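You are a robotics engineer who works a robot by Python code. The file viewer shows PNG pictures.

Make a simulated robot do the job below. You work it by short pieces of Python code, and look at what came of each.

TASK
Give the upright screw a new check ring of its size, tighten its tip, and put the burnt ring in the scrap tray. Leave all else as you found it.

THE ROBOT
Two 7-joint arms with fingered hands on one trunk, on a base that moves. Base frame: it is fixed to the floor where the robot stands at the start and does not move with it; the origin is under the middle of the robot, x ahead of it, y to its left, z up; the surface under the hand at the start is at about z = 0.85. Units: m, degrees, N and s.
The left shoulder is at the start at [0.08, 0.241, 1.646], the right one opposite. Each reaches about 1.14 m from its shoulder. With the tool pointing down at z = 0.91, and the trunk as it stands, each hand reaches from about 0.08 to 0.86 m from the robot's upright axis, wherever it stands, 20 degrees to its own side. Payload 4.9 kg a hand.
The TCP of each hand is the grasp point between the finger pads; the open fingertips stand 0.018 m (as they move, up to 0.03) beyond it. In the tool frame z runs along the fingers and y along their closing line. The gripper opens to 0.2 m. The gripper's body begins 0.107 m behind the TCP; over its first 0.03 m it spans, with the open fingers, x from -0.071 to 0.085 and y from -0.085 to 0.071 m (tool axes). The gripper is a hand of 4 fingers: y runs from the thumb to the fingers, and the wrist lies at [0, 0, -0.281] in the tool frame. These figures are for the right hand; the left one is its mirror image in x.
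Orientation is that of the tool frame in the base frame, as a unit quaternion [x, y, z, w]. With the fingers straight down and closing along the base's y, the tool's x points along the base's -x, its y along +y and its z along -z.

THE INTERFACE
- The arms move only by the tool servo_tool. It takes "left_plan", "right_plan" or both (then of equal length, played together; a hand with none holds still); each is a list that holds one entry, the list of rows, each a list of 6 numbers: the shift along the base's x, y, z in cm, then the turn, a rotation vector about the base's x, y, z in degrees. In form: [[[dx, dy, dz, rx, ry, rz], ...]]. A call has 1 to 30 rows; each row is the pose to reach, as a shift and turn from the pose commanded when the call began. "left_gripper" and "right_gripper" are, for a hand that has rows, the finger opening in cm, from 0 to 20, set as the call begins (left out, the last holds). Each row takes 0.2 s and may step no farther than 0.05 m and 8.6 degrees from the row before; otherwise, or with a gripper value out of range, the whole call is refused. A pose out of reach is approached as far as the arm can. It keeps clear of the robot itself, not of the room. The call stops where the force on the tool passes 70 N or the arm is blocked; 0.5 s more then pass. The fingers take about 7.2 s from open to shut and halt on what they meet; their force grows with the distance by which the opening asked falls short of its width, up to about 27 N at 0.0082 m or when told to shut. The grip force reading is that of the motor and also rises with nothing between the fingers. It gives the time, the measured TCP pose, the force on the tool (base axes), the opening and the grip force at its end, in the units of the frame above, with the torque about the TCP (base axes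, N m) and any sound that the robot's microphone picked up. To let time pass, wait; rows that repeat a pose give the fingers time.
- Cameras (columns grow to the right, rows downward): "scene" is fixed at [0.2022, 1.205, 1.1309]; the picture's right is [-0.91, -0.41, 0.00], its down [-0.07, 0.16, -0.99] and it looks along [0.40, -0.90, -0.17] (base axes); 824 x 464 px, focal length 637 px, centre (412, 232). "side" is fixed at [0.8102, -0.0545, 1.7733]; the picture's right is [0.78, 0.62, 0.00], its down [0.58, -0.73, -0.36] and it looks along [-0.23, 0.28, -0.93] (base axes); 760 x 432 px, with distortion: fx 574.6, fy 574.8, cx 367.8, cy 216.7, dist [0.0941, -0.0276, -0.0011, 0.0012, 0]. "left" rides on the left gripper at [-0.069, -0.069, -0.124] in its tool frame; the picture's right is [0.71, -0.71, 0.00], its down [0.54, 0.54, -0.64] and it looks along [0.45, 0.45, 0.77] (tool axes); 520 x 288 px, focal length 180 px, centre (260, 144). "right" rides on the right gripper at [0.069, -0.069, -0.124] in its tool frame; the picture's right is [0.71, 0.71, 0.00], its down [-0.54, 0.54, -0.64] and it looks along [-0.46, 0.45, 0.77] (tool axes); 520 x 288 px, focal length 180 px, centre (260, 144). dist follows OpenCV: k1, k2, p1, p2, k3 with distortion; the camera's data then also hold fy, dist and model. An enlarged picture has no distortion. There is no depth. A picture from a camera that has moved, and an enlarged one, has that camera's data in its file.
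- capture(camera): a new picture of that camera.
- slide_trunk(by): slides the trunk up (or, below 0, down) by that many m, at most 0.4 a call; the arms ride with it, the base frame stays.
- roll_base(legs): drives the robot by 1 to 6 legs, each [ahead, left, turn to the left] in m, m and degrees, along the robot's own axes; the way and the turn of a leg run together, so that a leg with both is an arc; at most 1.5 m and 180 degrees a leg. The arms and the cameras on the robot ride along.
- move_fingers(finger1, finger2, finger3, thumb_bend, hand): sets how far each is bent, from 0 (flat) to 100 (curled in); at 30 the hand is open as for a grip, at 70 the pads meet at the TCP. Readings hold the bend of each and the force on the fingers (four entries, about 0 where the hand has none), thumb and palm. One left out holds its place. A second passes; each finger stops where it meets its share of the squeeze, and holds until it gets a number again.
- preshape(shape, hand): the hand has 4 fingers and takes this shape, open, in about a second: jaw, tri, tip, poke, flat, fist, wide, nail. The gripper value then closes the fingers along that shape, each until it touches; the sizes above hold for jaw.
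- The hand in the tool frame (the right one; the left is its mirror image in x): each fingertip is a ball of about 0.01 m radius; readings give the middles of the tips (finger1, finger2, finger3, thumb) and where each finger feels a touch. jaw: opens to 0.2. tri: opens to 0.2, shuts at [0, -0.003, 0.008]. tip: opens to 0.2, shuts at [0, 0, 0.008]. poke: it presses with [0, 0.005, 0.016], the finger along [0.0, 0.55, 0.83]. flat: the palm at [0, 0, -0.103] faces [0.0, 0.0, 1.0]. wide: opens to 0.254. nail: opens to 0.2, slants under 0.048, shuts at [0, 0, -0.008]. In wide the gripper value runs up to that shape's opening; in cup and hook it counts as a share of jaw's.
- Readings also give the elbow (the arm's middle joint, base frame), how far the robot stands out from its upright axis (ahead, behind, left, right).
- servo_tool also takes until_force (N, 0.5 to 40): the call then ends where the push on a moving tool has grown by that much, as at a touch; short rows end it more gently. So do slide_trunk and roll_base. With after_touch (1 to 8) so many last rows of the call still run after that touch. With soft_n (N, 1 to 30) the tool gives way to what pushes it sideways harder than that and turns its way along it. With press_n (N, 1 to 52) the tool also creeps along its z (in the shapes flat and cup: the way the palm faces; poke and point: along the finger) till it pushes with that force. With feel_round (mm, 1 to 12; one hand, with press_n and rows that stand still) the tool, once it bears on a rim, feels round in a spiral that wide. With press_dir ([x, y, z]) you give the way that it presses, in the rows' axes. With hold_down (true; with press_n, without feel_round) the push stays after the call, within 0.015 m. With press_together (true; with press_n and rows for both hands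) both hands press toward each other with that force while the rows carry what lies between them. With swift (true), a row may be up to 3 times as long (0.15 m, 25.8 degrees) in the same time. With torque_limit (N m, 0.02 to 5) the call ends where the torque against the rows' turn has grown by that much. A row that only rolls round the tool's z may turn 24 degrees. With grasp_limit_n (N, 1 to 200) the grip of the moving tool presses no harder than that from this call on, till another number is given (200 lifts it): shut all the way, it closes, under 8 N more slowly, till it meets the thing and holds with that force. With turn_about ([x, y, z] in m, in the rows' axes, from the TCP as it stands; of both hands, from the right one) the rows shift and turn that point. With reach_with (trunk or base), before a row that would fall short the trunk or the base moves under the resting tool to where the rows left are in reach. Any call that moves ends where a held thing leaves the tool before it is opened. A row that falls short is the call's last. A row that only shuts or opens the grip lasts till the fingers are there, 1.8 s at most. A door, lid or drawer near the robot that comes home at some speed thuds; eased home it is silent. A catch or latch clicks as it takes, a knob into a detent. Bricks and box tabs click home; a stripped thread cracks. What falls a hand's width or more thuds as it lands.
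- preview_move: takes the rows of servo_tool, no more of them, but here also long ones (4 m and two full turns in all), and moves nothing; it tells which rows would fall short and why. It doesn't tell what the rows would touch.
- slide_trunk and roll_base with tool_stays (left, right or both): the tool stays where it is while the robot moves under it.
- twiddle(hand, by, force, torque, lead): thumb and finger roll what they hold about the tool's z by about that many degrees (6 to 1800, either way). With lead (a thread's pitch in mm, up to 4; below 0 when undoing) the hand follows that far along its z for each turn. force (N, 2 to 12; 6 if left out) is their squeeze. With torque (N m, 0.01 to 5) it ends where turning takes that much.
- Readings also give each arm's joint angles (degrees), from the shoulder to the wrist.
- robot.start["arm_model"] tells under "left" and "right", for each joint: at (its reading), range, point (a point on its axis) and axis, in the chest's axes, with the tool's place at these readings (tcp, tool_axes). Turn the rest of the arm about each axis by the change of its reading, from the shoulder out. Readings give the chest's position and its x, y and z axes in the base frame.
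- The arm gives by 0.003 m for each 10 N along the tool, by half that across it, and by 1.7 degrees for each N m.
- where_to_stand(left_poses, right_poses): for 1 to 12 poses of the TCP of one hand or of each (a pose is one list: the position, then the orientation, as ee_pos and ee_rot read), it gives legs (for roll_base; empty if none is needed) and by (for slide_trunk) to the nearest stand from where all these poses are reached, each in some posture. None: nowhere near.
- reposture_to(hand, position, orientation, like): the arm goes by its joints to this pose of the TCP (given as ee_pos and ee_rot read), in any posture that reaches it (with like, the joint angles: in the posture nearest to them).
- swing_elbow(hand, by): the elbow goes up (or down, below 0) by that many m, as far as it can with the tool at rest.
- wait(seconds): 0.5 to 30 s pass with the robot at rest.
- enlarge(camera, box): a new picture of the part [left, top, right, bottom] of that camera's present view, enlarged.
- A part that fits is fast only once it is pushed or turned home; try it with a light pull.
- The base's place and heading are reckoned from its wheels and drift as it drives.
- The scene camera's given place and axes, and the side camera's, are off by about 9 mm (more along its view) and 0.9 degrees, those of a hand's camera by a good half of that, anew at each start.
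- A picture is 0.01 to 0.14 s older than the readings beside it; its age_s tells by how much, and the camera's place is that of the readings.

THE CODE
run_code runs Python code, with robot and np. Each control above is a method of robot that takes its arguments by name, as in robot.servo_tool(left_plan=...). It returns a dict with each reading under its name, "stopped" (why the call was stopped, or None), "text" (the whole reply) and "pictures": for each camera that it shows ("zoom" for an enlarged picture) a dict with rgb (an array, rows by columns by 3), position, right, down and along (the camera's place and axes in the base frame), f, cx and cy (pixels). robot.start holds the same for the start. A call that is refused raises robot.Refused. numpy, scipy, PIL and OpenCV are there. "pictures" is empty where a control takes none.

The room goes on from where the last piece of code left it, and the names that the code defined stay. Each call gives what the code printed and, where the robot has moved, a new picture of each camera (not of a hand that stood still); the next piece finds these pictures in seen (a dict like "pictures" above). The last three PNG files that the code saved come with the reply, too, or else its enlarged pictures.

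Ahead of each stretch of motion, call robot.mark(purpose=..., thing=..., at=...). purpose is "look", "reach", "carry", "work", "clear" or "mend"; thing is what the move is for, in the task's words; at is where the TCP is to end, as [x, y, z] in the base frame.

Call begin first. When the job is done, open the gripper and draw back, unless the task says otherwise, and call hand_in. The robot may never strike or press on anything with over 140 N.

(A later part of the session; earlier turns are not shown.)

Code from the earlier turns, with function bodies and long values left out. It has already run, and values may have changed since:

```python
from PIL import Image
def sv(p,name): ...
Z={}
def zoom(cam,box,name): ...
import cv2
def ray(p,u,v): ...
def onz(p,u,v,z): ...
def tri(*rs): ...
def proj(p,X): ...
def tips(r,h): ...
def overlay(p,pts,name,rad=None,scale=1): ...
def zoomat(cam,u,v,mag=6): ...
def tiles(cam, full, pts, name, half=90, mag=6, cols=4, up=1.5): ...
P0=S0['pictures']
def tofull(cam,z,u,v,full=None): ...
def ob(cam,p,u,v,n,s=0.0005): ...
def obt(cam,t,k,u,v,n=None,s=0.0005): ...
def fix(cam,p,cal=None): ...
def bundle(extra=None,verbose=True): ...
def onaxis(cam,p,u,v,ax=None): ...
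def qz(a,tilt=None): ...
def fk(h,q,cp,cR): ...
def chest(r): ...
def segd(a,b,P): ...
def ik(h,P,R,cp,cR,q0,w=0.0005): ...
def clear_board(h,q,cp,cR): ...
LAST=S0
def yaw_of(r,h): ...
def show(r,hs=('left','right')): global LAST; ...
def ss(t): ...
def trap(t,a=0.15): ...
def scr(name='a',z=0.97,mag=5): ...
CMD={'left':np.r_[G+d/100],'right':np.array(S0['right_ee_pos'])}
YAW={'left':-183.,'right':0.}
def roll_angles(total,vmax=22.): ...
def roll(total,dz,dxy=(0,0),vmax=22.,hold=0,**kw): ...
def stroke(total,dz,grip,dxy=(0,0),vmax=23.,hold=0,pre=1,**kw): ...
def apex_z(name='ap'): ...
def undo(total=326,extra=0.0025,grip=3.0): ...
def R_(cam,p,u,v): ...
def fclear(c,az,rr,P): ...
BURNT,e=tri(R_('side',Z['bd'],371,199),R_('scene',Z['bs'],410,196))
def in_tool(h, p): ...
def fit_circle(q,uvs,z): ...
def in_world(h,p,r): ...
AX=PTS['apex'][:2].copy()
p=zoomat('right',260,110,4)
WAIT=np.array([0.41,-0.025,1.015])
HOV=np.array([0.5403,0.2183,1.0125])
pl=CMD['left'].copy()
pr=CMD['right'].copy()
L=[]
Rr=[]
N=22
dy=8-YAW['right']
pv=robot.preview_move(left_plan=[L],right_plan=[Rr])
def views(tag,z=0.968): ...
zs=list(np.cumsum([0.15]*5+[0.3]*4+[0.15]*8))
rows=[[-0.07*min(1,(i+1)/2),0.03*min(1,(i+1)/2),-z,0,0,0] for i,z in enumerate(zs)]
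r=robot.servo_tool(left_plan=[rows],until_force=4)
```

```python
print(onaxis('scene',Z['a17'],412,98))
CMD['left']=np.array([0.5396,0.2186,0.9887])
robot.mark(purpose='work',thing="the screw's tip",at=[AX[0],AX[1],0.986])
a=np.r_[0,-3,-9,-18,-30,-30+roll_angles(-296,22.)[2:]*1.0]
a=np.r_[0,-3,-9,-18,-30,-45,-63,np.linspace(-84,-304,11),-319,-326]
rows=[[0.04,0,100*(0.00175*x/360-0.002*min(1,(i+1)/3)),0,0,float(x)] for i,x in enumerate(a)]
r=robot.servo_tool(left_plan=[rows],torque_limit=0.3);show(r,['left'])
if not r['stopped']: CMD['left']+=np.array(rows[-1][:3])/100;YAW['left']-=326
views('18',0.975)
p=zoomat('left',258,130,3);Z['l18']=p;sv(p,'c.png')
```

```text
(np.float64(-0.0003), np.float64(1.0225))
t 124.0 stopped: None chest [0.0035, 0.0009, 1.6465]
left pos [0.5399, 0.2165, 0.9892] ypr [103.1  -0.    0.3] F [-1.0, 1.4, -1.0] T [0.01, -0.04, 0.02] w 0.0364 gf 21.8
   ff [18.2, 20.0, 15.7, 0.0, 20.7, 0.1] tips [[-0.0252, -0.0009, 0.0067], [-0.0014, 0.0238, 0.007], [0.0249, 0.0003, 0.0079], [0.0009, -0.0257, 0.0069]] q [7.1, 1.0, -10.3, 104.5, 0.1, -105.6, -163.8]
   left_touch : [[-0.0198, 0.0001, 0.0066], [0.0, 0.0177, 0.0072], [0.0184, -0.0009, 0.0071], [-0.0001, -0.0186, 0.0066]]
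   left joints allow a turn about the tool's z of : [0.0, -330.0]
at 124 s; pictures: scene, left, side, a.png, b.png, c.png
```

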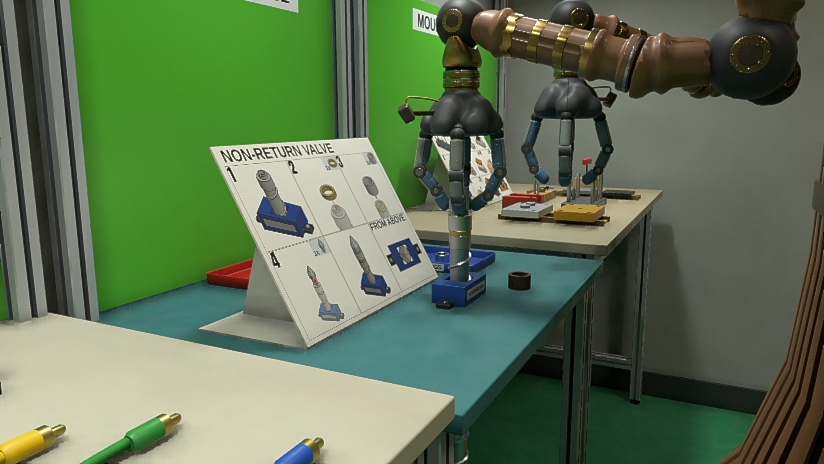

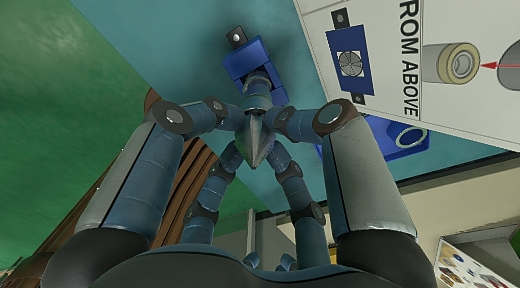

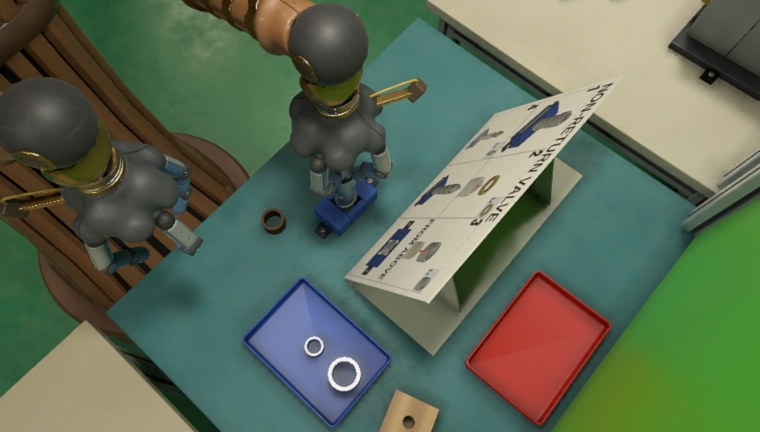

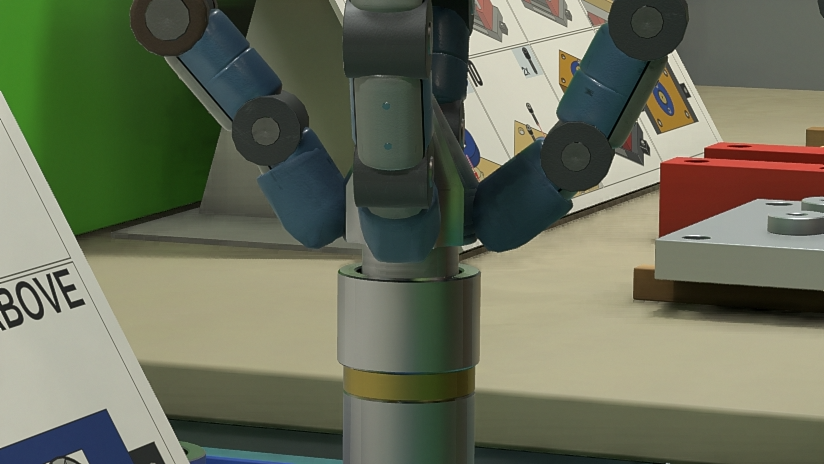

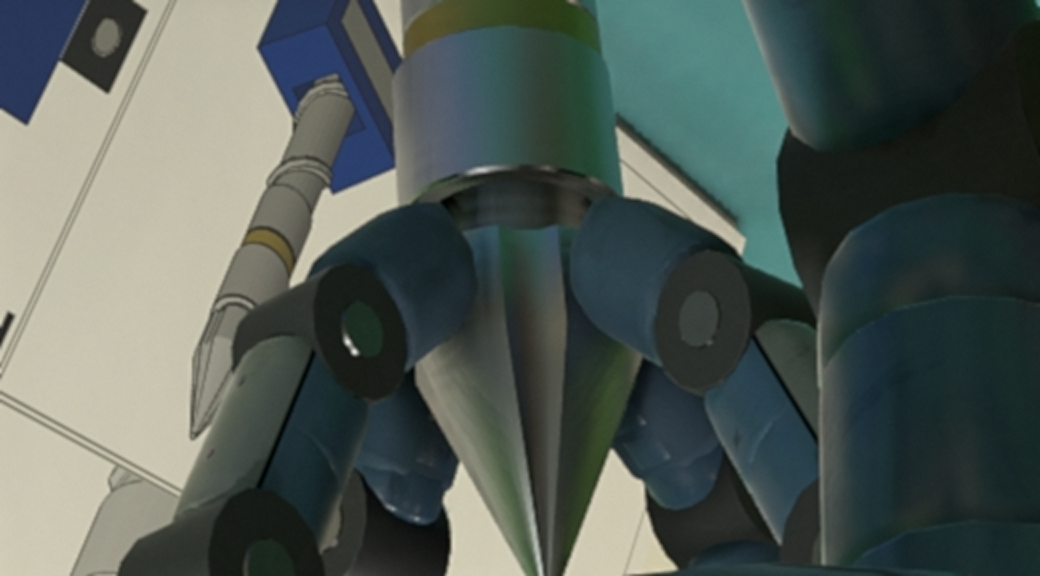

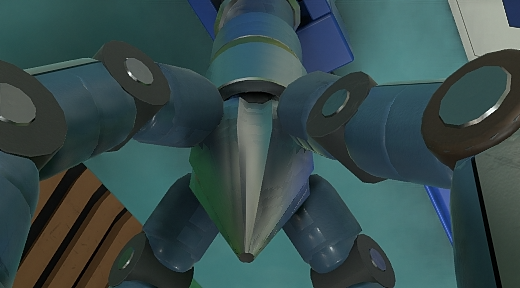

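```python
r=stroke(326,0.0,5.0,dxy=(0.0003,0));print(CMD)
q=apex_z()
p=scr('a19',0.985,6);sv(p,'a.png')
```

```text
t 129.1 stopped: None chest [0.0035, 0.0008, 1.6465]
left pos [0.5397, 0.2163, 0.9867] ypr [68.8  0.1  0.3] F [0.8, -0.6, 0.4] T [0.0, 0.04, 0.03] w 0.0501 gf 0.1
   ff [0.0, 0.0, 0.0, 0.0, 0.1, 0.0] tips [[-0.0353, -0.0017, 0.008], [-0.0009, 0.0336, 0.0081], [0.0337, -0.0002, 0.0082], [0.0, -0.0351, 0.0082]] q [1.9, 0.9, -5.1, 104.5, 0.1, -105.4, 162.0]
   left joints allow a turn about the tool's z of : [330.0, -10.0]
{'left': array([0.5403, 0.2186, 0.9851]), 'right': array([ 0.41 , -0.025,  1.015])}
at 129 s; pictures: scene, left, side, ap.png, a.png
```

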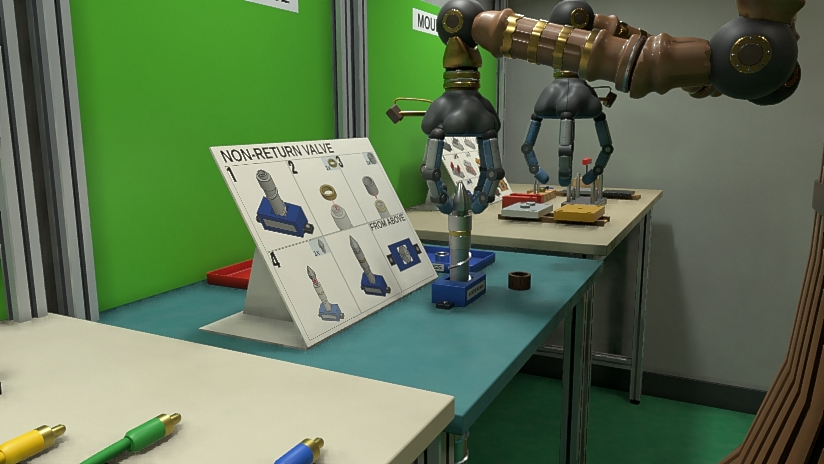

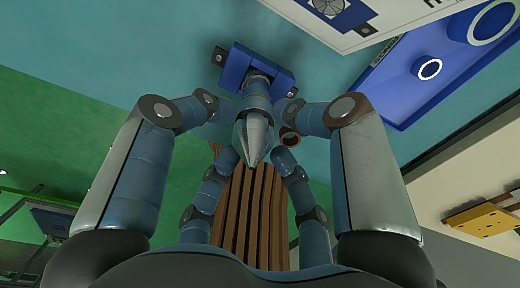

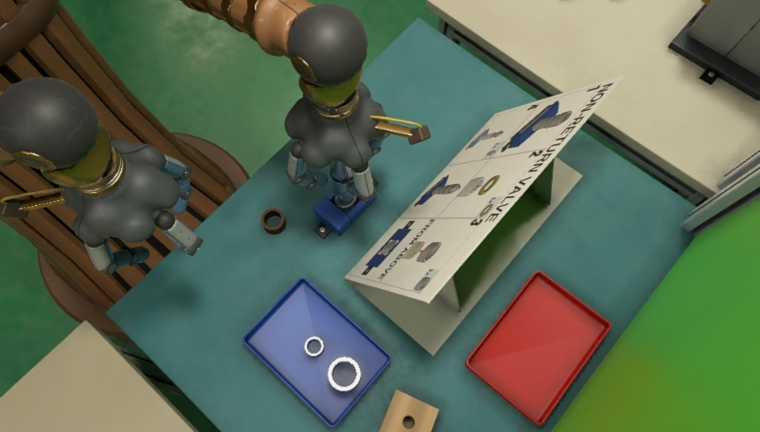

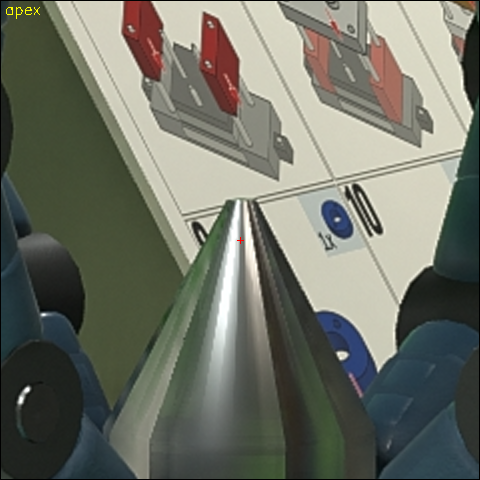

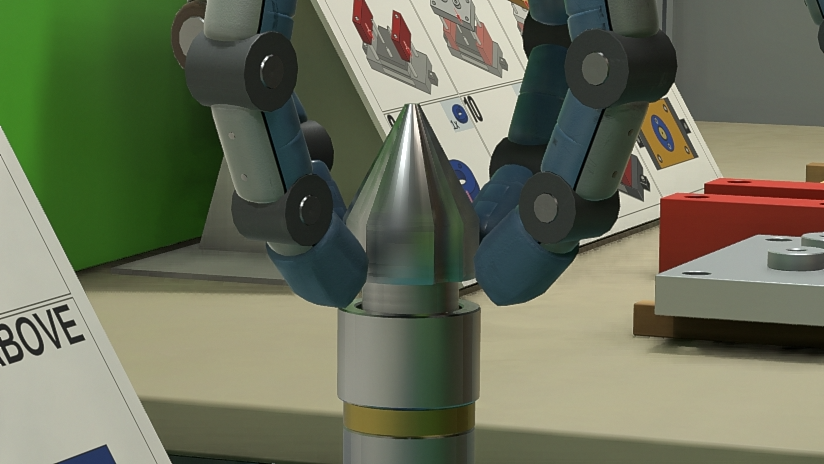

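```python
robot.mark(purpose='work',thing="the screw's tip",at=[AX[0],AX[1],0.983])
for k in range(3):
    r=stroke(-326,-0.0017,3.0,torque_limit=0.3)
    if r['stopped']: break
    r=stroke(326,0.0008,5.0,dxy=(0,0.0002))
    if r['stopped']: break
print(CMD,YAW)
q=apex_z()
p=scr('a20',0.985,6);sv(p,'a.png')
```

```text
t 134.7 stopped: None chest [0.0048, 0.0008, 1.6466]
left pos [0.5393, 0.2163, 0.9849] ypr [103.1  -0.    0.3] F [0.5, -2.7, -3.5] T [-0.05, -0.03, 0.01] w 0.0365 gf 20.5
   ff [13.5, 12.5, 12.6, 0.0, 13.3, 0.0] tips [[-0.0257, 0.0, 0.007], [-0.0016, 0.0263, 0.0066], [0.024, 0.0001, 0.0067], [-0.0001, -0.0247, 0.0072]] q [4.3, 0.9, -7.4, 104.2, 0.1, -105.2, -163.8]
   left_touch : [[-0.0191, 0.0, 0.0074], [-0.0008, 0.0191, 0.0069], [0.0163, -0.0005, 0.006], [-0.001, -0.0182, 0.0068]]
   left joints allow a turn about the tool's z of : [0.0, -330.0]
t 140.4 stopped: None chest [0.0046, -0.0008, 1.6459]
left pos [0.5377, 0.2182, 0.988] ypr [68.7  0.3  0.4] F [-0.2, 0.7, -0.3] T [0.01, 0.02, -0.01] w 0.0499 gf 0.0
   ff [0.0, 0.0, 0.0, 0.1, 0.1, 0.0] tips [[-0.0349, -0.0001, 0.0082], [0.0005, 0.0333, 0.0074], [0.0346, -0.0002, 0.0085], [0.0001, -0.0346, 0.0085]] q [0.0, 0.9, -3.0, 104.5, 0.1, -105.4, 161.7]
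   left joints allow a turn about the tool's z of : [330.0, -10.0]
t 145.3 stopped: None chest [0.0044, -0.0004, 1.6458]
left pos [0.5393, 0.2185, 0.9844] ypr [102.9   0.    0. ] F [-0.3, 0.3, 0.2] T [0.0, 0.02, 0.01] w 0.0362 gf 14.7
   ff [18.3, 16.4, 16.5, 0.1, 17.2, 0.1] tips [[-0.0251, 0.0005, 0.0071], [0.0009, 0.0252, 0.0067], [0.025, -0.0006, 0.0072], [-0.0002, -0.025, 0.0074]] q [2.6, 0.8, -5.6, 104.1, 0.1, -104.9, -164.1]
   left_touch : [[-0.0187, -0.0012, 0.0066], [-0.0006, 0.0184, 0.0064], [0.0178, 0.0001, 0.0066], [0.0003, -0.0186, 0.007]]
   left joints allow a turn about the tool's z of : [0.0, -330.0]
t 150.3 stopped: None chest [0.0046, -0.0008, 1.6459]
left pos [0.54, 0.219, 0.9868] ypr [69.1  0.1  0.1] F [-0.5, 0.4, 0.1] T [0.02, -0.01, 0.02] w 0.0504 gf 0.0
   ff [0.1, 0.0, 0.0, 0.0, 0.1, 0.0] tips [[-0.0356, 0.0006, 0.0077], [0.0, 0.0352, 0.0071], [0.034, 0.0, 0.0078], [0.0002, -0.0352, 0.0079]] q [-1.1, 1.0, -1.8, 104.2, 0.0, -105.1, 162.1]
   left joints allow a turn about the tool's z of : [330.0, -10.0]
t 155.9 stopped: None chest [0.0042, 0.0012, 1.6465]
left pos [0.5394, 0.2177, 0.983] ypr [102.9  -0.2   0.1] F [1.1, 3.1, -0.2] T [0.01, 0.01, 0.04] w 0.0358 gf 18.7
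   ff [12.0, 12.2, 9.7, 0.0, 12.1, 0.0] tips [[-0.0252, -0.0004, 0.0064], [0.0001, 0.0261, 0.0069], [0.0258, -0.0003, 0.0069], [0.0001, -0.0251, 0.0076]] q [1.6, 0.8, -4.7, 104.0, -0.1, -104.8, -163.9]
   left_touch : [[-0.0184, -0.0012, 0.0067], [-0.0005, 0.0183, 0.007], [0.019, 0.0008, 0.0069], [0.0011, -0.0183, 0.0072]]
   left joints allow a turn about the tool's z of : [0.0, -330.0]
t 161.1 stopped: None chest [0.0041, 0.0002, 1.6461]
left pos [0.5386, 0.2176, 0.984] ypr [69.1 -0.   0.3] F [0.3, 0.5, 0.4] T [0.01, -0.01, -0.01] w 0.0512 gf 0.0
   ff [0.0, 0.0, 0.1, 0.0, 0.1, 0.0] tips [[-0.0353, 0.0006, 0.0079], [0.0, 0.0339, 0.0074], [0.0339, -0.0001, 0.0076], [-0.0006, -0.0344, 0.0085]] q [-2.2, 0.9, -0.8, 104.1, -0.2, -105.0, 162.0]
   left joints allow a turn about the tool's z of : [330.0, -10.0]
{'left': array([0.5403, 0.2192, 0.9824]), 'right': array([ 0.41 , -0.025,  1.015])} {'left': 69.0, 'right': 8.0}
at 161 s; pictures: scene, left, side, ap.png, a.png
```

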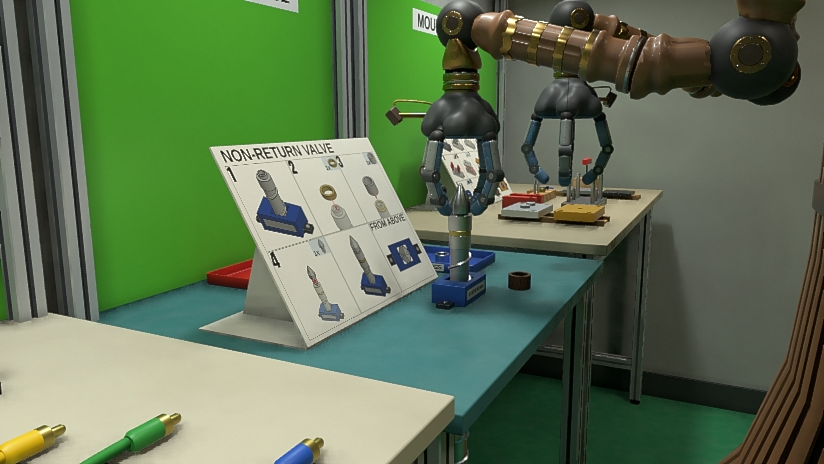

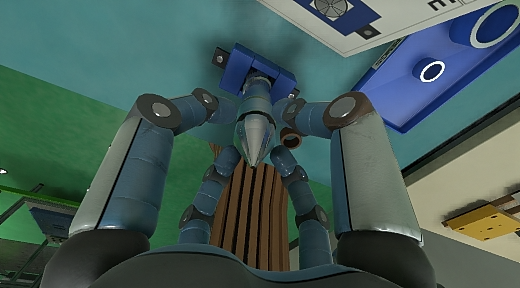

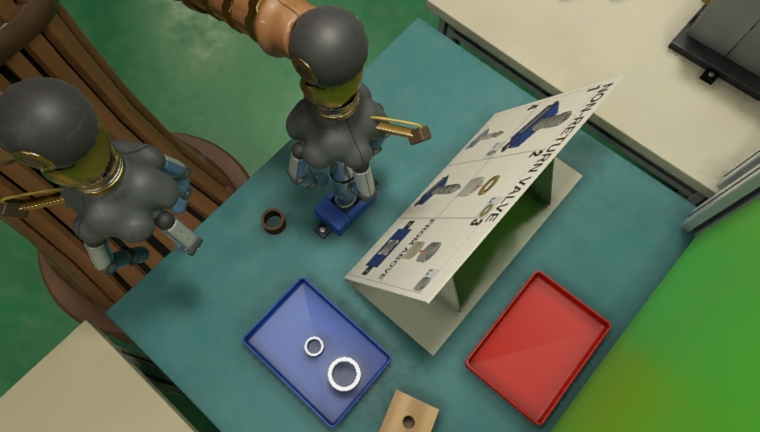

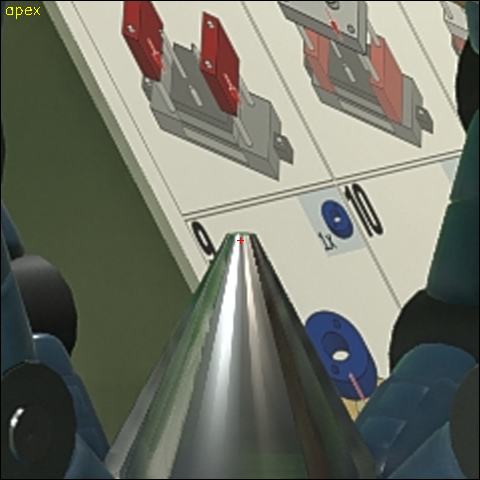

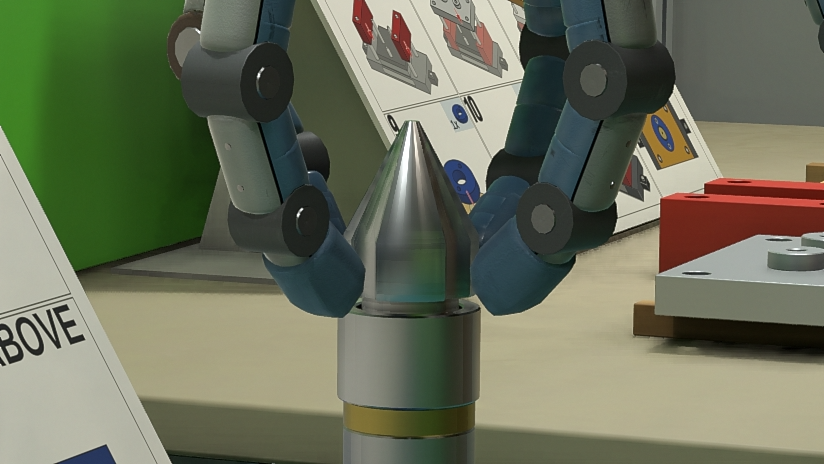

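```python
robot.mark(purpose='work',thing="the screw's tip",at=[AX[0],AX[1],0.982])
a=-np.r_[0,6,20,40,60,80,98,113,125,135,np.arange(143,143+7*20,7)]
rows=[[0,0,100*0.00175*x/360,0,0,float(x)] for x in a];print(len(rows),a[-1])
r=robot.servo_tool(left_plan=[rows],left_gripper=2.2,torque_limit=0.3);show(r,['left'])
q=apex_z()
p=scr('a21',0.96,4);sv(p,'a.png')
p=zoomat('left',258,130,3);Z['l21']=p;sv(p,'c.png')
```

```text
30 -276
t 164.5 stopped: stopped in row 12 (left hand): the torque grew by the amount asked; the commanded pose is now the measured one chest [0.0041, 0.0001, 1.6461]
left pos [0.5393, 0.2172, 0.983] ypr [-73.6   0.3  -0. ] F [-1.1, -1.4, -0.4] T [0.07, 0.02, 0.39] w 0.0354 gf 27.3
   ff [21.9, 24.6, 26.4, 0.1, 25.6, 0.0] tips [[-0.0247, 0.0019, 0.007], [0.003, 0.0252, 0.0071], [0.0261, -0.0024, 0.0071], [-0.0001, -0.0245, 0.0068]] q [-0.9, 0.9, -2.3, 103.8, -0.3, -104.7, 19.5]
   left_touch : [[-0.0178, 0.0001, 0.0069], [0.0006, 0.0193, 0.0072], [0.0202, -0.0015, 0.007], [0.0006, -0.0191, 0.0071]]
   left joints allow a turn about the tool's z of : [190.0, -150.0]
   stopped in row 12 (left hand) : the torque grew by the amount asked; the commanded pose is now the measured one
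at 164 s; pictures: scene, left, side, ap.png, a.png, c.png
```

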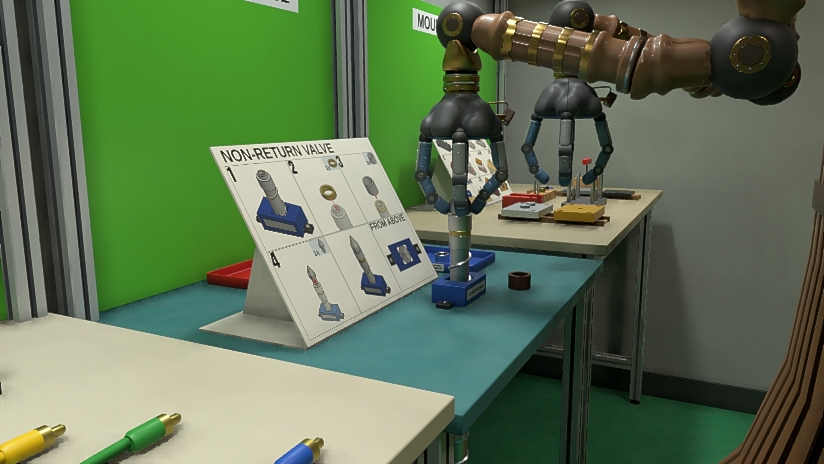

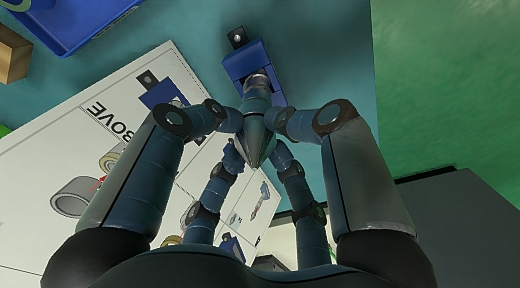

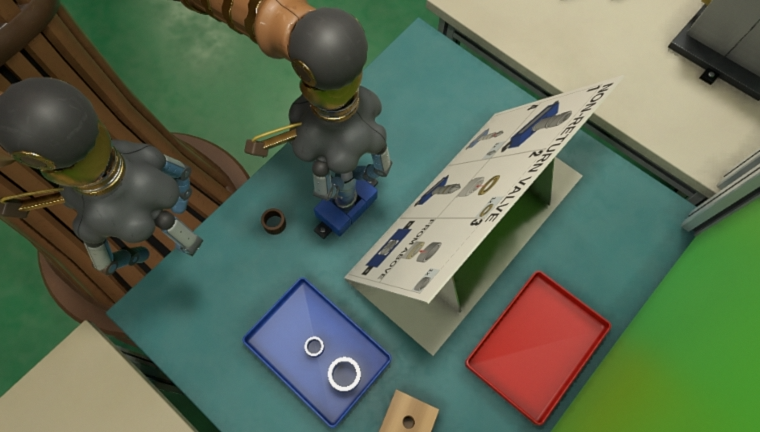

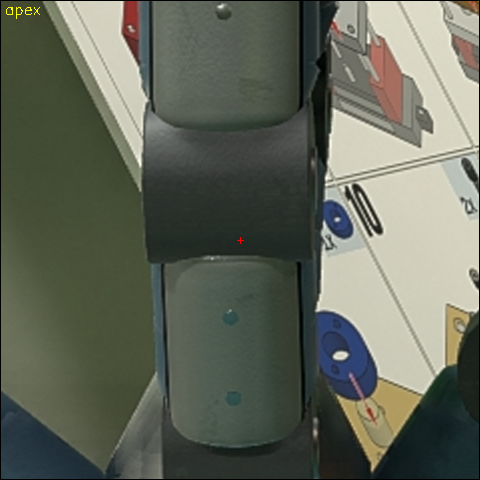

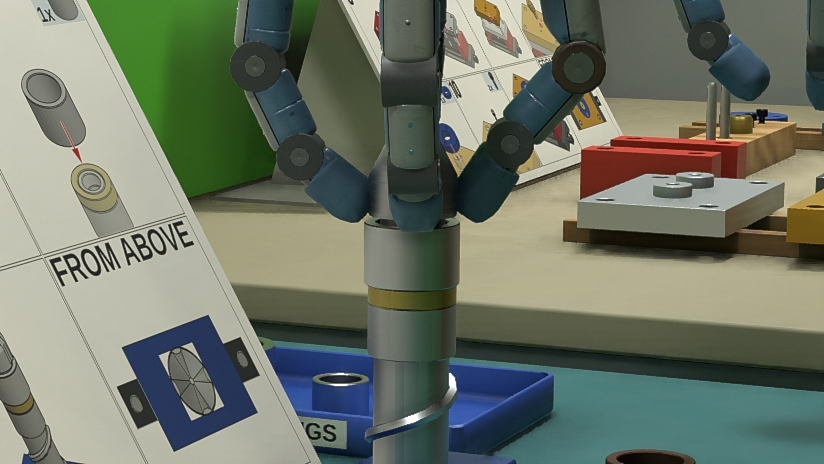

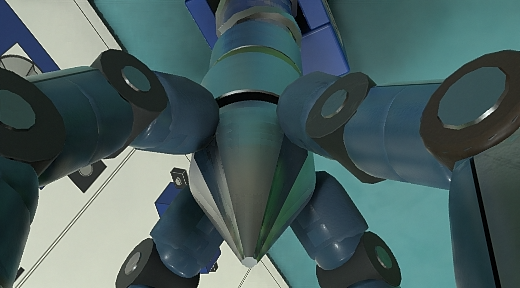

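```python
R21=r
rows=[[0,0,0,0,0,-1.5*i] for i in range(1,17)]
r=robot.servo_tool(left_plan=[rows],torque_limit=0.3);show(r,['left'])
p=scr('a22',0.96,4);sv(p,'a.png')
p=zoomat('left',258,130,3);Z['l22']=p
Image.fromarray(cv2.resize(np.hstack([Z['l21']['rgb'][40:,150:370],p['rgb'][40:,150:370]]),None,fx=2.2,fy=2.2,interpolation=cv2.INTER_CUBIC)).save('c.png')
```

```text
t 166.1 stopped: stopped in row 4 (left hand): the torque grew by the amount asked; the commanded pose is now the measured one chest [0.0041, 0.0004, 1.6461]
left pos [0.5401, 0.2192, 0.9827] ypr [-76.8   0.1  -0.4] F [-0.3, 0.0, 0.1] T [0.02, -0.01, 0.62] w 0.036 gf 27.1
   ff [26.2, 25.6, 25.0, 0.1, 23.2, 0.1] tips [[-0.0247, 0.0019, 0.007], [0.003, 0.0252, 0.0071], [0.025, -0.0021, 0.007], [-0.0001, -0.0245, 0.0068]] q [-0.8, 0.9, -2.2, 103.7, 0.0, -104.8, 16.1]
   left_touch : [[-0.0195, 0.001, 0.0072], [0.0009, 0.0196, 0.0065], [0.0197, -0.0014, 0.0075], [-0.0012, -0.0193, 0.0077]]
   left joints allow a turn about the tool's z of : [180.0, -150.0]
   stopped in row 4 (left hand) : the torque grew by the amount asked; the commanded pose is now the measured one
at 166 s; pictures: scene, left, side, a.png, c.png
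```

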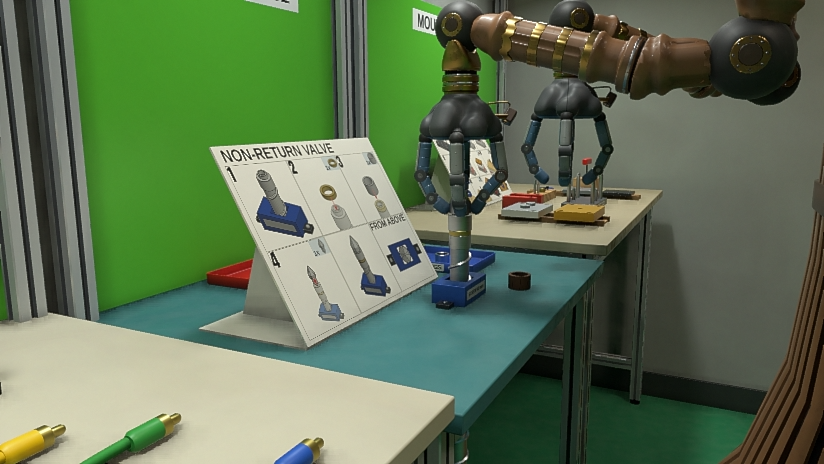

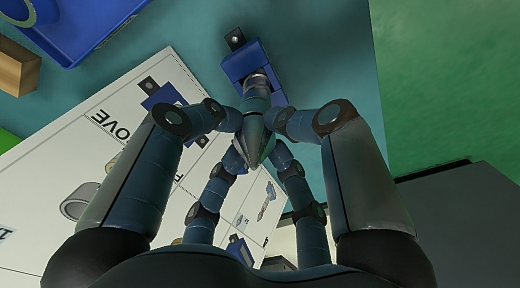

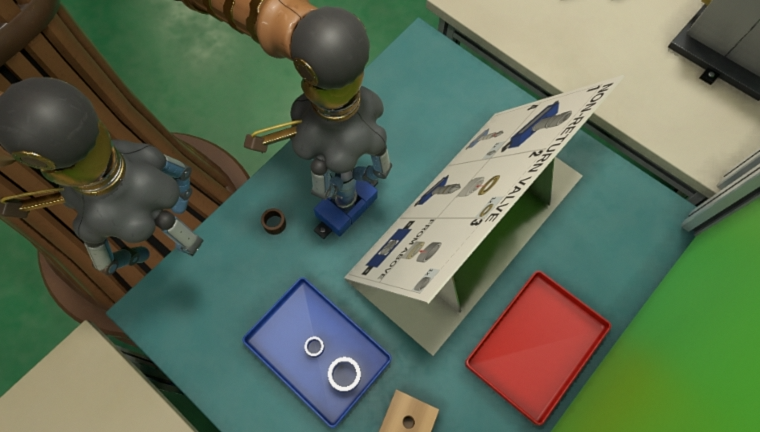

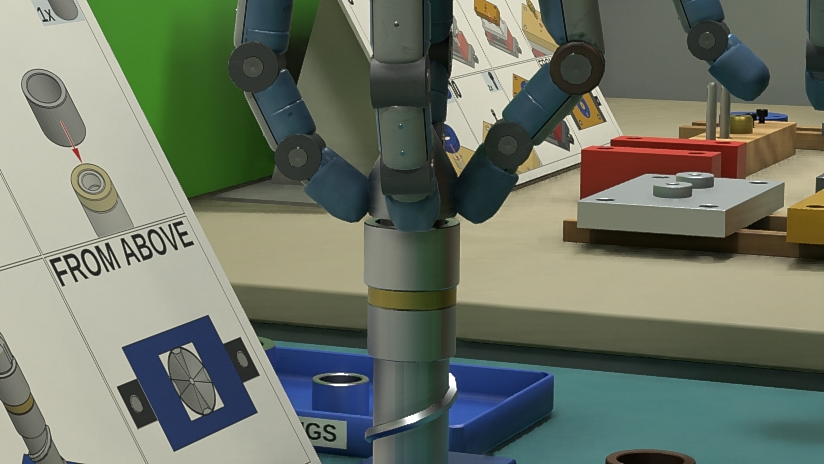

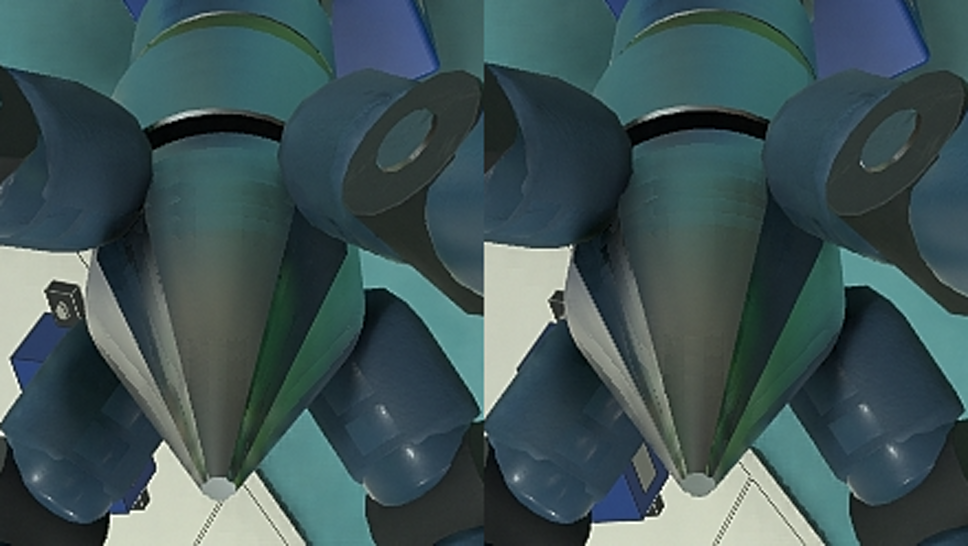

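```python
rows=[[0,0,0,0,0,-1.2*i] for i in range(1,11)]
r=robot.servo_tool(left_plan=[rows],torque_limit=0.35);show(r,['left'])
p=scr('a23',0.96,4);sv(p,'a.png')
p=zoomat('left',258,130,3);Z['l23']=p
Image.fromarray(cv2.resize(np.hstack([Z['l22']['rgb'][40:,150:370],p['rgb'][40:,150:370]]),None,fx=2.2,fy=2.2,interpolation=cv2.INTER_CUBIC)).save('c.png')
```

```text
t 167.6 stopped: stopped in row 3 (left hand): the torque grew by the amount asked; the commanded pose is now the measured one chest [0.0041, 0.0005, 1.6461]
left pos [0.5391, 0.2184, 0.982] ypr [-77.8  -0.1  -0.3] F [-0.8, 2.1, -0.9] T [-0.01, -0.04, 0.84] w 0.0375 gf 26.5
   ff [23.5, 25.3, 18.8, 0.1, 23.3, 0.1] tips [[-0.0246, -0.005, 0.0071], [0.0021, 0.0255, 0.0063], [0.0232, 0.007, 0.0059], [0.0001, -0.0252, 0.0056]] q [-0.7, 0.9, -2.1, 103.7, 0.1, -104.8, 15.1]
   left_touch : [[-0.0194, -0.0037, 0.007], [0.0012, 0.0191, 0.0056], [0.0168, 0.0055, 0.0059], [-0.001, -0.0192, 0.0056]]
   left joints allow a turn about the tool's z of : [180.0, -150.0]
   stopped in row 3 (left hand) : the torque grew by the amount asked; the commanded pose is now the measured one
at 168 s; pictures: scene, side, a.png, c.png
```

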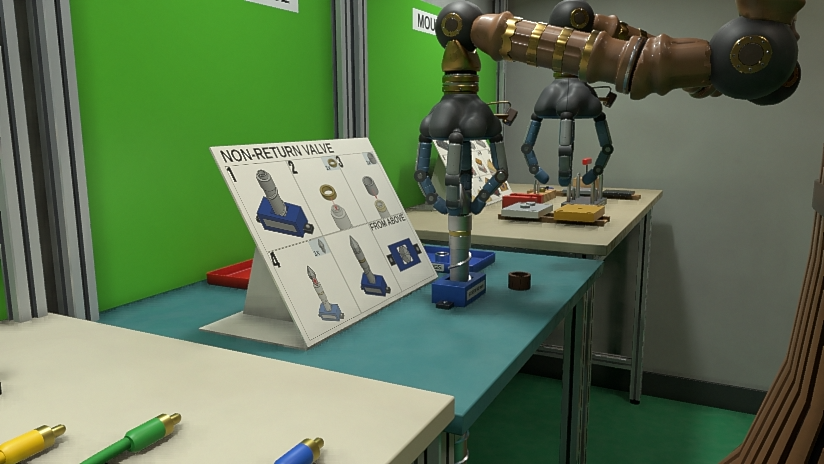

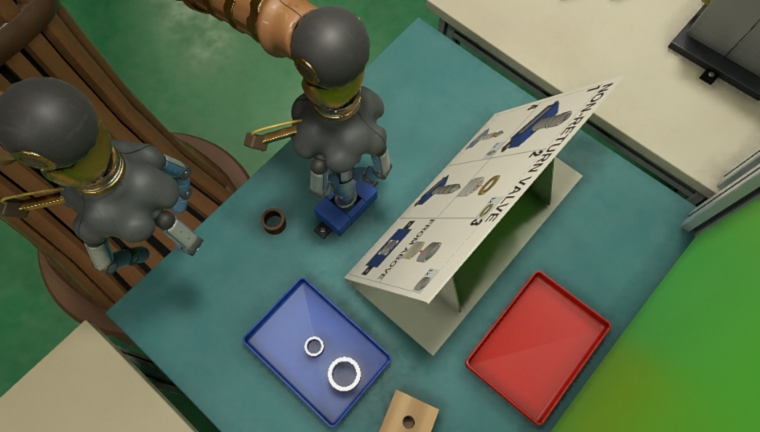

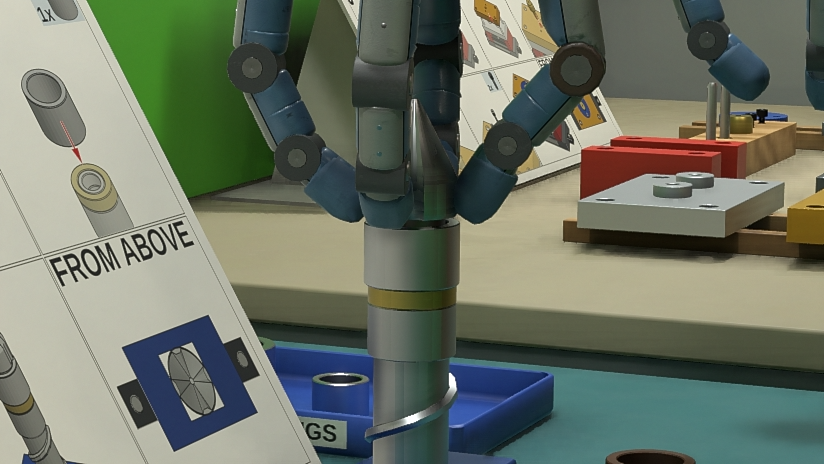

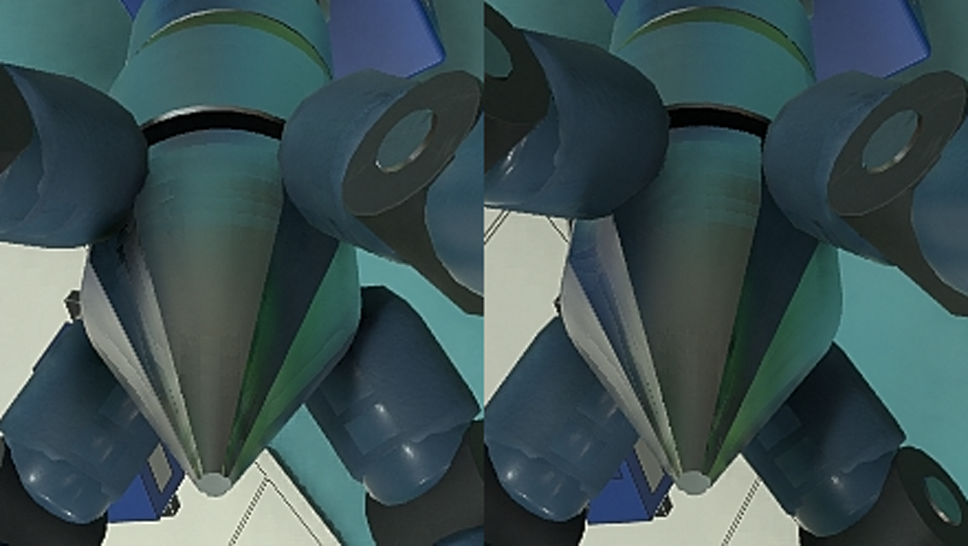

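```python
CMD['left']=np.array(LAST['left_ee_pos']);YAW['left']=-77.8
rows=[[0]*6]+[[0.05,0,6.4*float(ss(i/8)),0,0,0] for i in range(1,9)]
pv=robot.preview_move(left_plan=[rows]);print(pv['text'][:200])
robot.mark(purpose='clear',thing="the screw's tip",at=[0.39,0.38,1.03])
r=robot.servo_tool(left_plan=[rows],left_gripper=6.5);show(r,['left']);CMD['left']+=[0.0005,0,0.064]
q=apex_z()
p=zoomat('scene',460,212,7);Z['scr1']=p
Image.fromarray(np.hstack([Z['scr0']['rgb'][:,250:580],p['rgb'][:,250:580]])).save('a.png')
```

```text
every row is in reach
left fingertips at the last pose, as now bent (base frame): [[0.54, 0.193, 1.038], [0.564, 0.225, 1.039], [0.543, 0.242, 1.039], [0.516, 0.214, 1.039]]
t 171.3 stopped: None chest [0.0043, 0.0002, 1.646]
left pos [0.5395, 0.2191, 1.0442] ypr [-79.1  -0.   -0.4] F [-0.3, -0.5, 0.2] T [0.0, -0.01, -0.03] w 0.0642 gf 0.0
   ff [0.0, 0.1, 0.1, 0.0, 0.0, 0.1] tips [[-0.0422, -0.0005, 0.0082], [0.0007, 0.0417, 0.0078], [0.042, -0.0001, 0.008], [0.0005, -0.0427, 0.0087]] q [-0.8, 2.9, -2.2, 110.4, 0.2, -113.6, 13.8]
   left joints allow a turn about the tool's z of : [180.0, -160.0]
at 171 s; pictures: scene, left, side, ap.png, a.png
```

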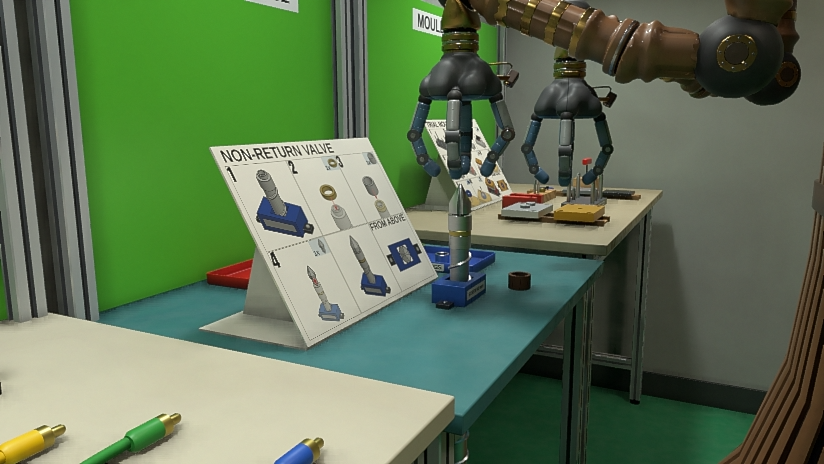

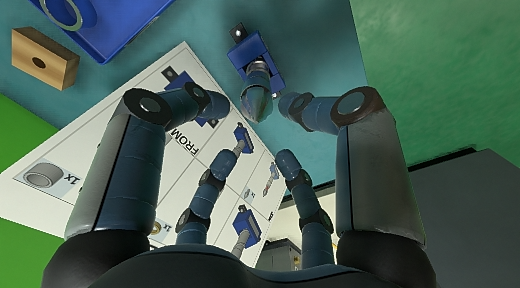

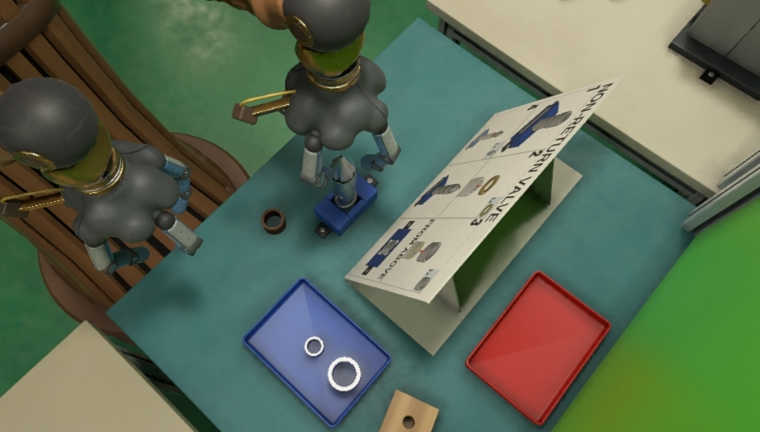

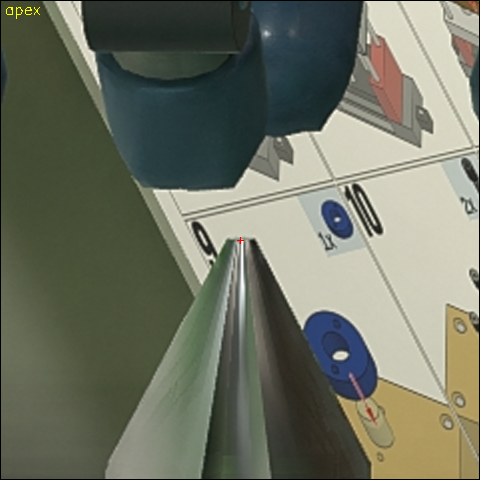

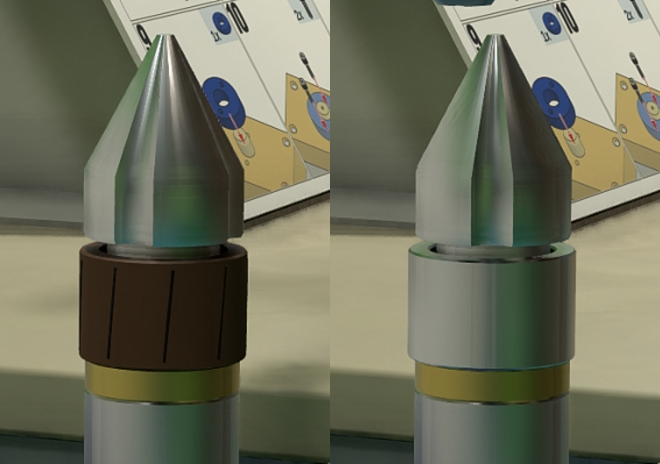

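```python
for k in('scr0','scr1'):
    g_=Z[k]['rgb'].astype(float).mean(2);col=g_[26:44,411:420].mean(1);print(k,col.round(0))
LP=np.array([0.38,0.37,1.035]);BG=np.array([BURNT[0]+0.001,BURNT[1],0.8435])
pl=CMD['left'].copy();pr=CMD['right'].copy();L=[];Rr=[];N=22
for i in range(1,N+1):
    s=float(ss(i/12));L.append(list((LP-pl)*[s,s,float(ss((i-5)/7))]*100)+[0,0,0])
    s=float(ss((i-3)/14));Rr.append(list((BG-pr)*[s,s,float(ss(i/22))]*100)+[0,0,0])
pv=robot.preview_move(left_plan=[L],right_plan=[Rr]);print(pv['text'][:100])
print([round(float(np.linalg.norm((pl+np.array(a[:3])/100-pr-np.array(b[:3])/100)[:2])),3) for a,b in zip(L,Rr)])
print([(pr+np.array(b[:3])/100).round(3).tolist() for b in Rr[10:]])
```

```text
scr0 [196. 196. 197. 196. 196. 197. 197. 187. 169. 173. 166. 166. 163. 158.
 157. 158. 157. 154.]
scr1 [196. 196. 196. 196. 196. 197. 199. 184. 155. 149. 140. 143. 147. 148.
 149. 149. 152. 155.]
every row is in reach
left fingertips at the last pose, as now bent (base frame): [[0.388, 0.329, 1.
[0.277, 0.281, 0.287, 0.294, 0.3, 0.306, 0.311, 0.315, 0.317, 0.317, 0.313, 0.303, 0.292, 0.282, 0.275, 0.27, 0.268, 0.268, 0.268, 0.268, 0.268, 0.268]
[[0.442, 0.06, 0.929], [0.448, 0.074, 0.918], [0.453, 0.087, 0.906], [0.457, 0.099, 0.895], [0.46, 0.107, 0.885], [0.463, 0.113, 0.875], [0.463, 0.115, 0.866], [0.463, 0.115, 0.858], [0.463, 0.115, 0.852], [0.463, 0.115, 0.847], [0.463, 0.115, 0.845], [0.463, 0.115, 0.844]]
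at 171 s; pictures: scene, side
```

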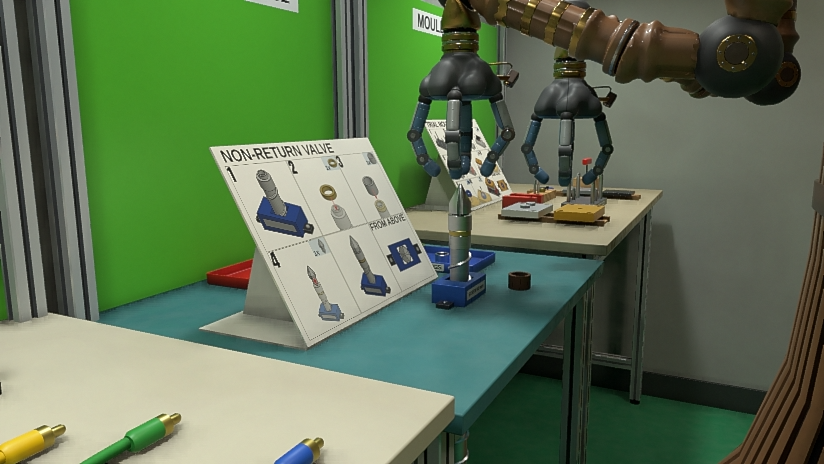

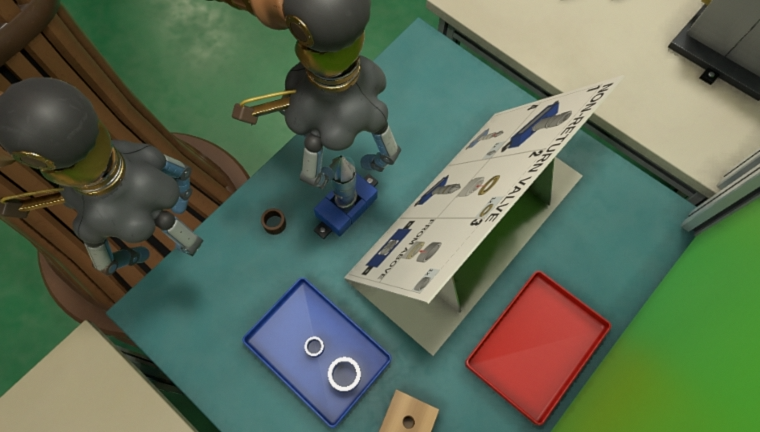

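```python
robot.mark(purpose='reach',thing='the burnt ring',at=list(BG))
r=robot.servo_tool(left_plan=[L],right_plan=[Rr],right_gripper=5.5);show(r)
assert not r['stopped']
CMD['left']=LP.copy();CMD['right']=BG.copy();R24=r
p=zoomat('right',260,135,3);Z['b24']=p;sv(p,'b.png')
q=fix('scene',P0['scene']);p=zoomat('scene',*proj(q,BG+[0.02,0,0.06]),3);sv(p,'a.png')
```

```text
t 176.0 stopped: None chest [0.0044, 0.0011, 1.6463]
left pos [0.3786, 0.3716, 1.0347] ypr [-79.1  -0.   -0.4] F [-0.5, 0.5, 0.7] T [-0.02, -0.01, -0.01] w 0.0642 gf 0.0
   ff [0.1, 0.0, 0.0, 0.1, 0.0, 0.0] tips [[-0.0422, -0.0005, 0.0082], [0.0007, 0.0417, 0.0078], [0.042, -0.0001, 0.008], [0.0005, -0.0427, 0.0087]] q [9.5, -15.1, 11.3, 126.4, 3.1, -111.7, -8.5]
right pos [0.4637, 0.118, 0.8421] ypr [7.7 0.2 0.4] F [-0.6, 0.0, -0.9] T [0.01, -0.03, -0.02] w 0.0556 gf 0.1
   ff [0.0, 0.0, 0.0, 0.0, 0.1, 0.1] tips [[0.0366, -0.0004, 0.0088], [0.0002, 0.037, 0.0079], [-0.037, 0.0003, 0.0082], [0.0003, -0.0366, 0.0085]] q [-21.7, 10.6, -26.4, 73.7, 4.9, -83.1, -50.5]
   left joints allow a turn about the tool's z of : [230.0, -190.0]
   right joints allow a turn about the tool's z of : [220.0, -120.0]
at 176 s; pictures: scene, right, left, side, b.png, a.png
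```

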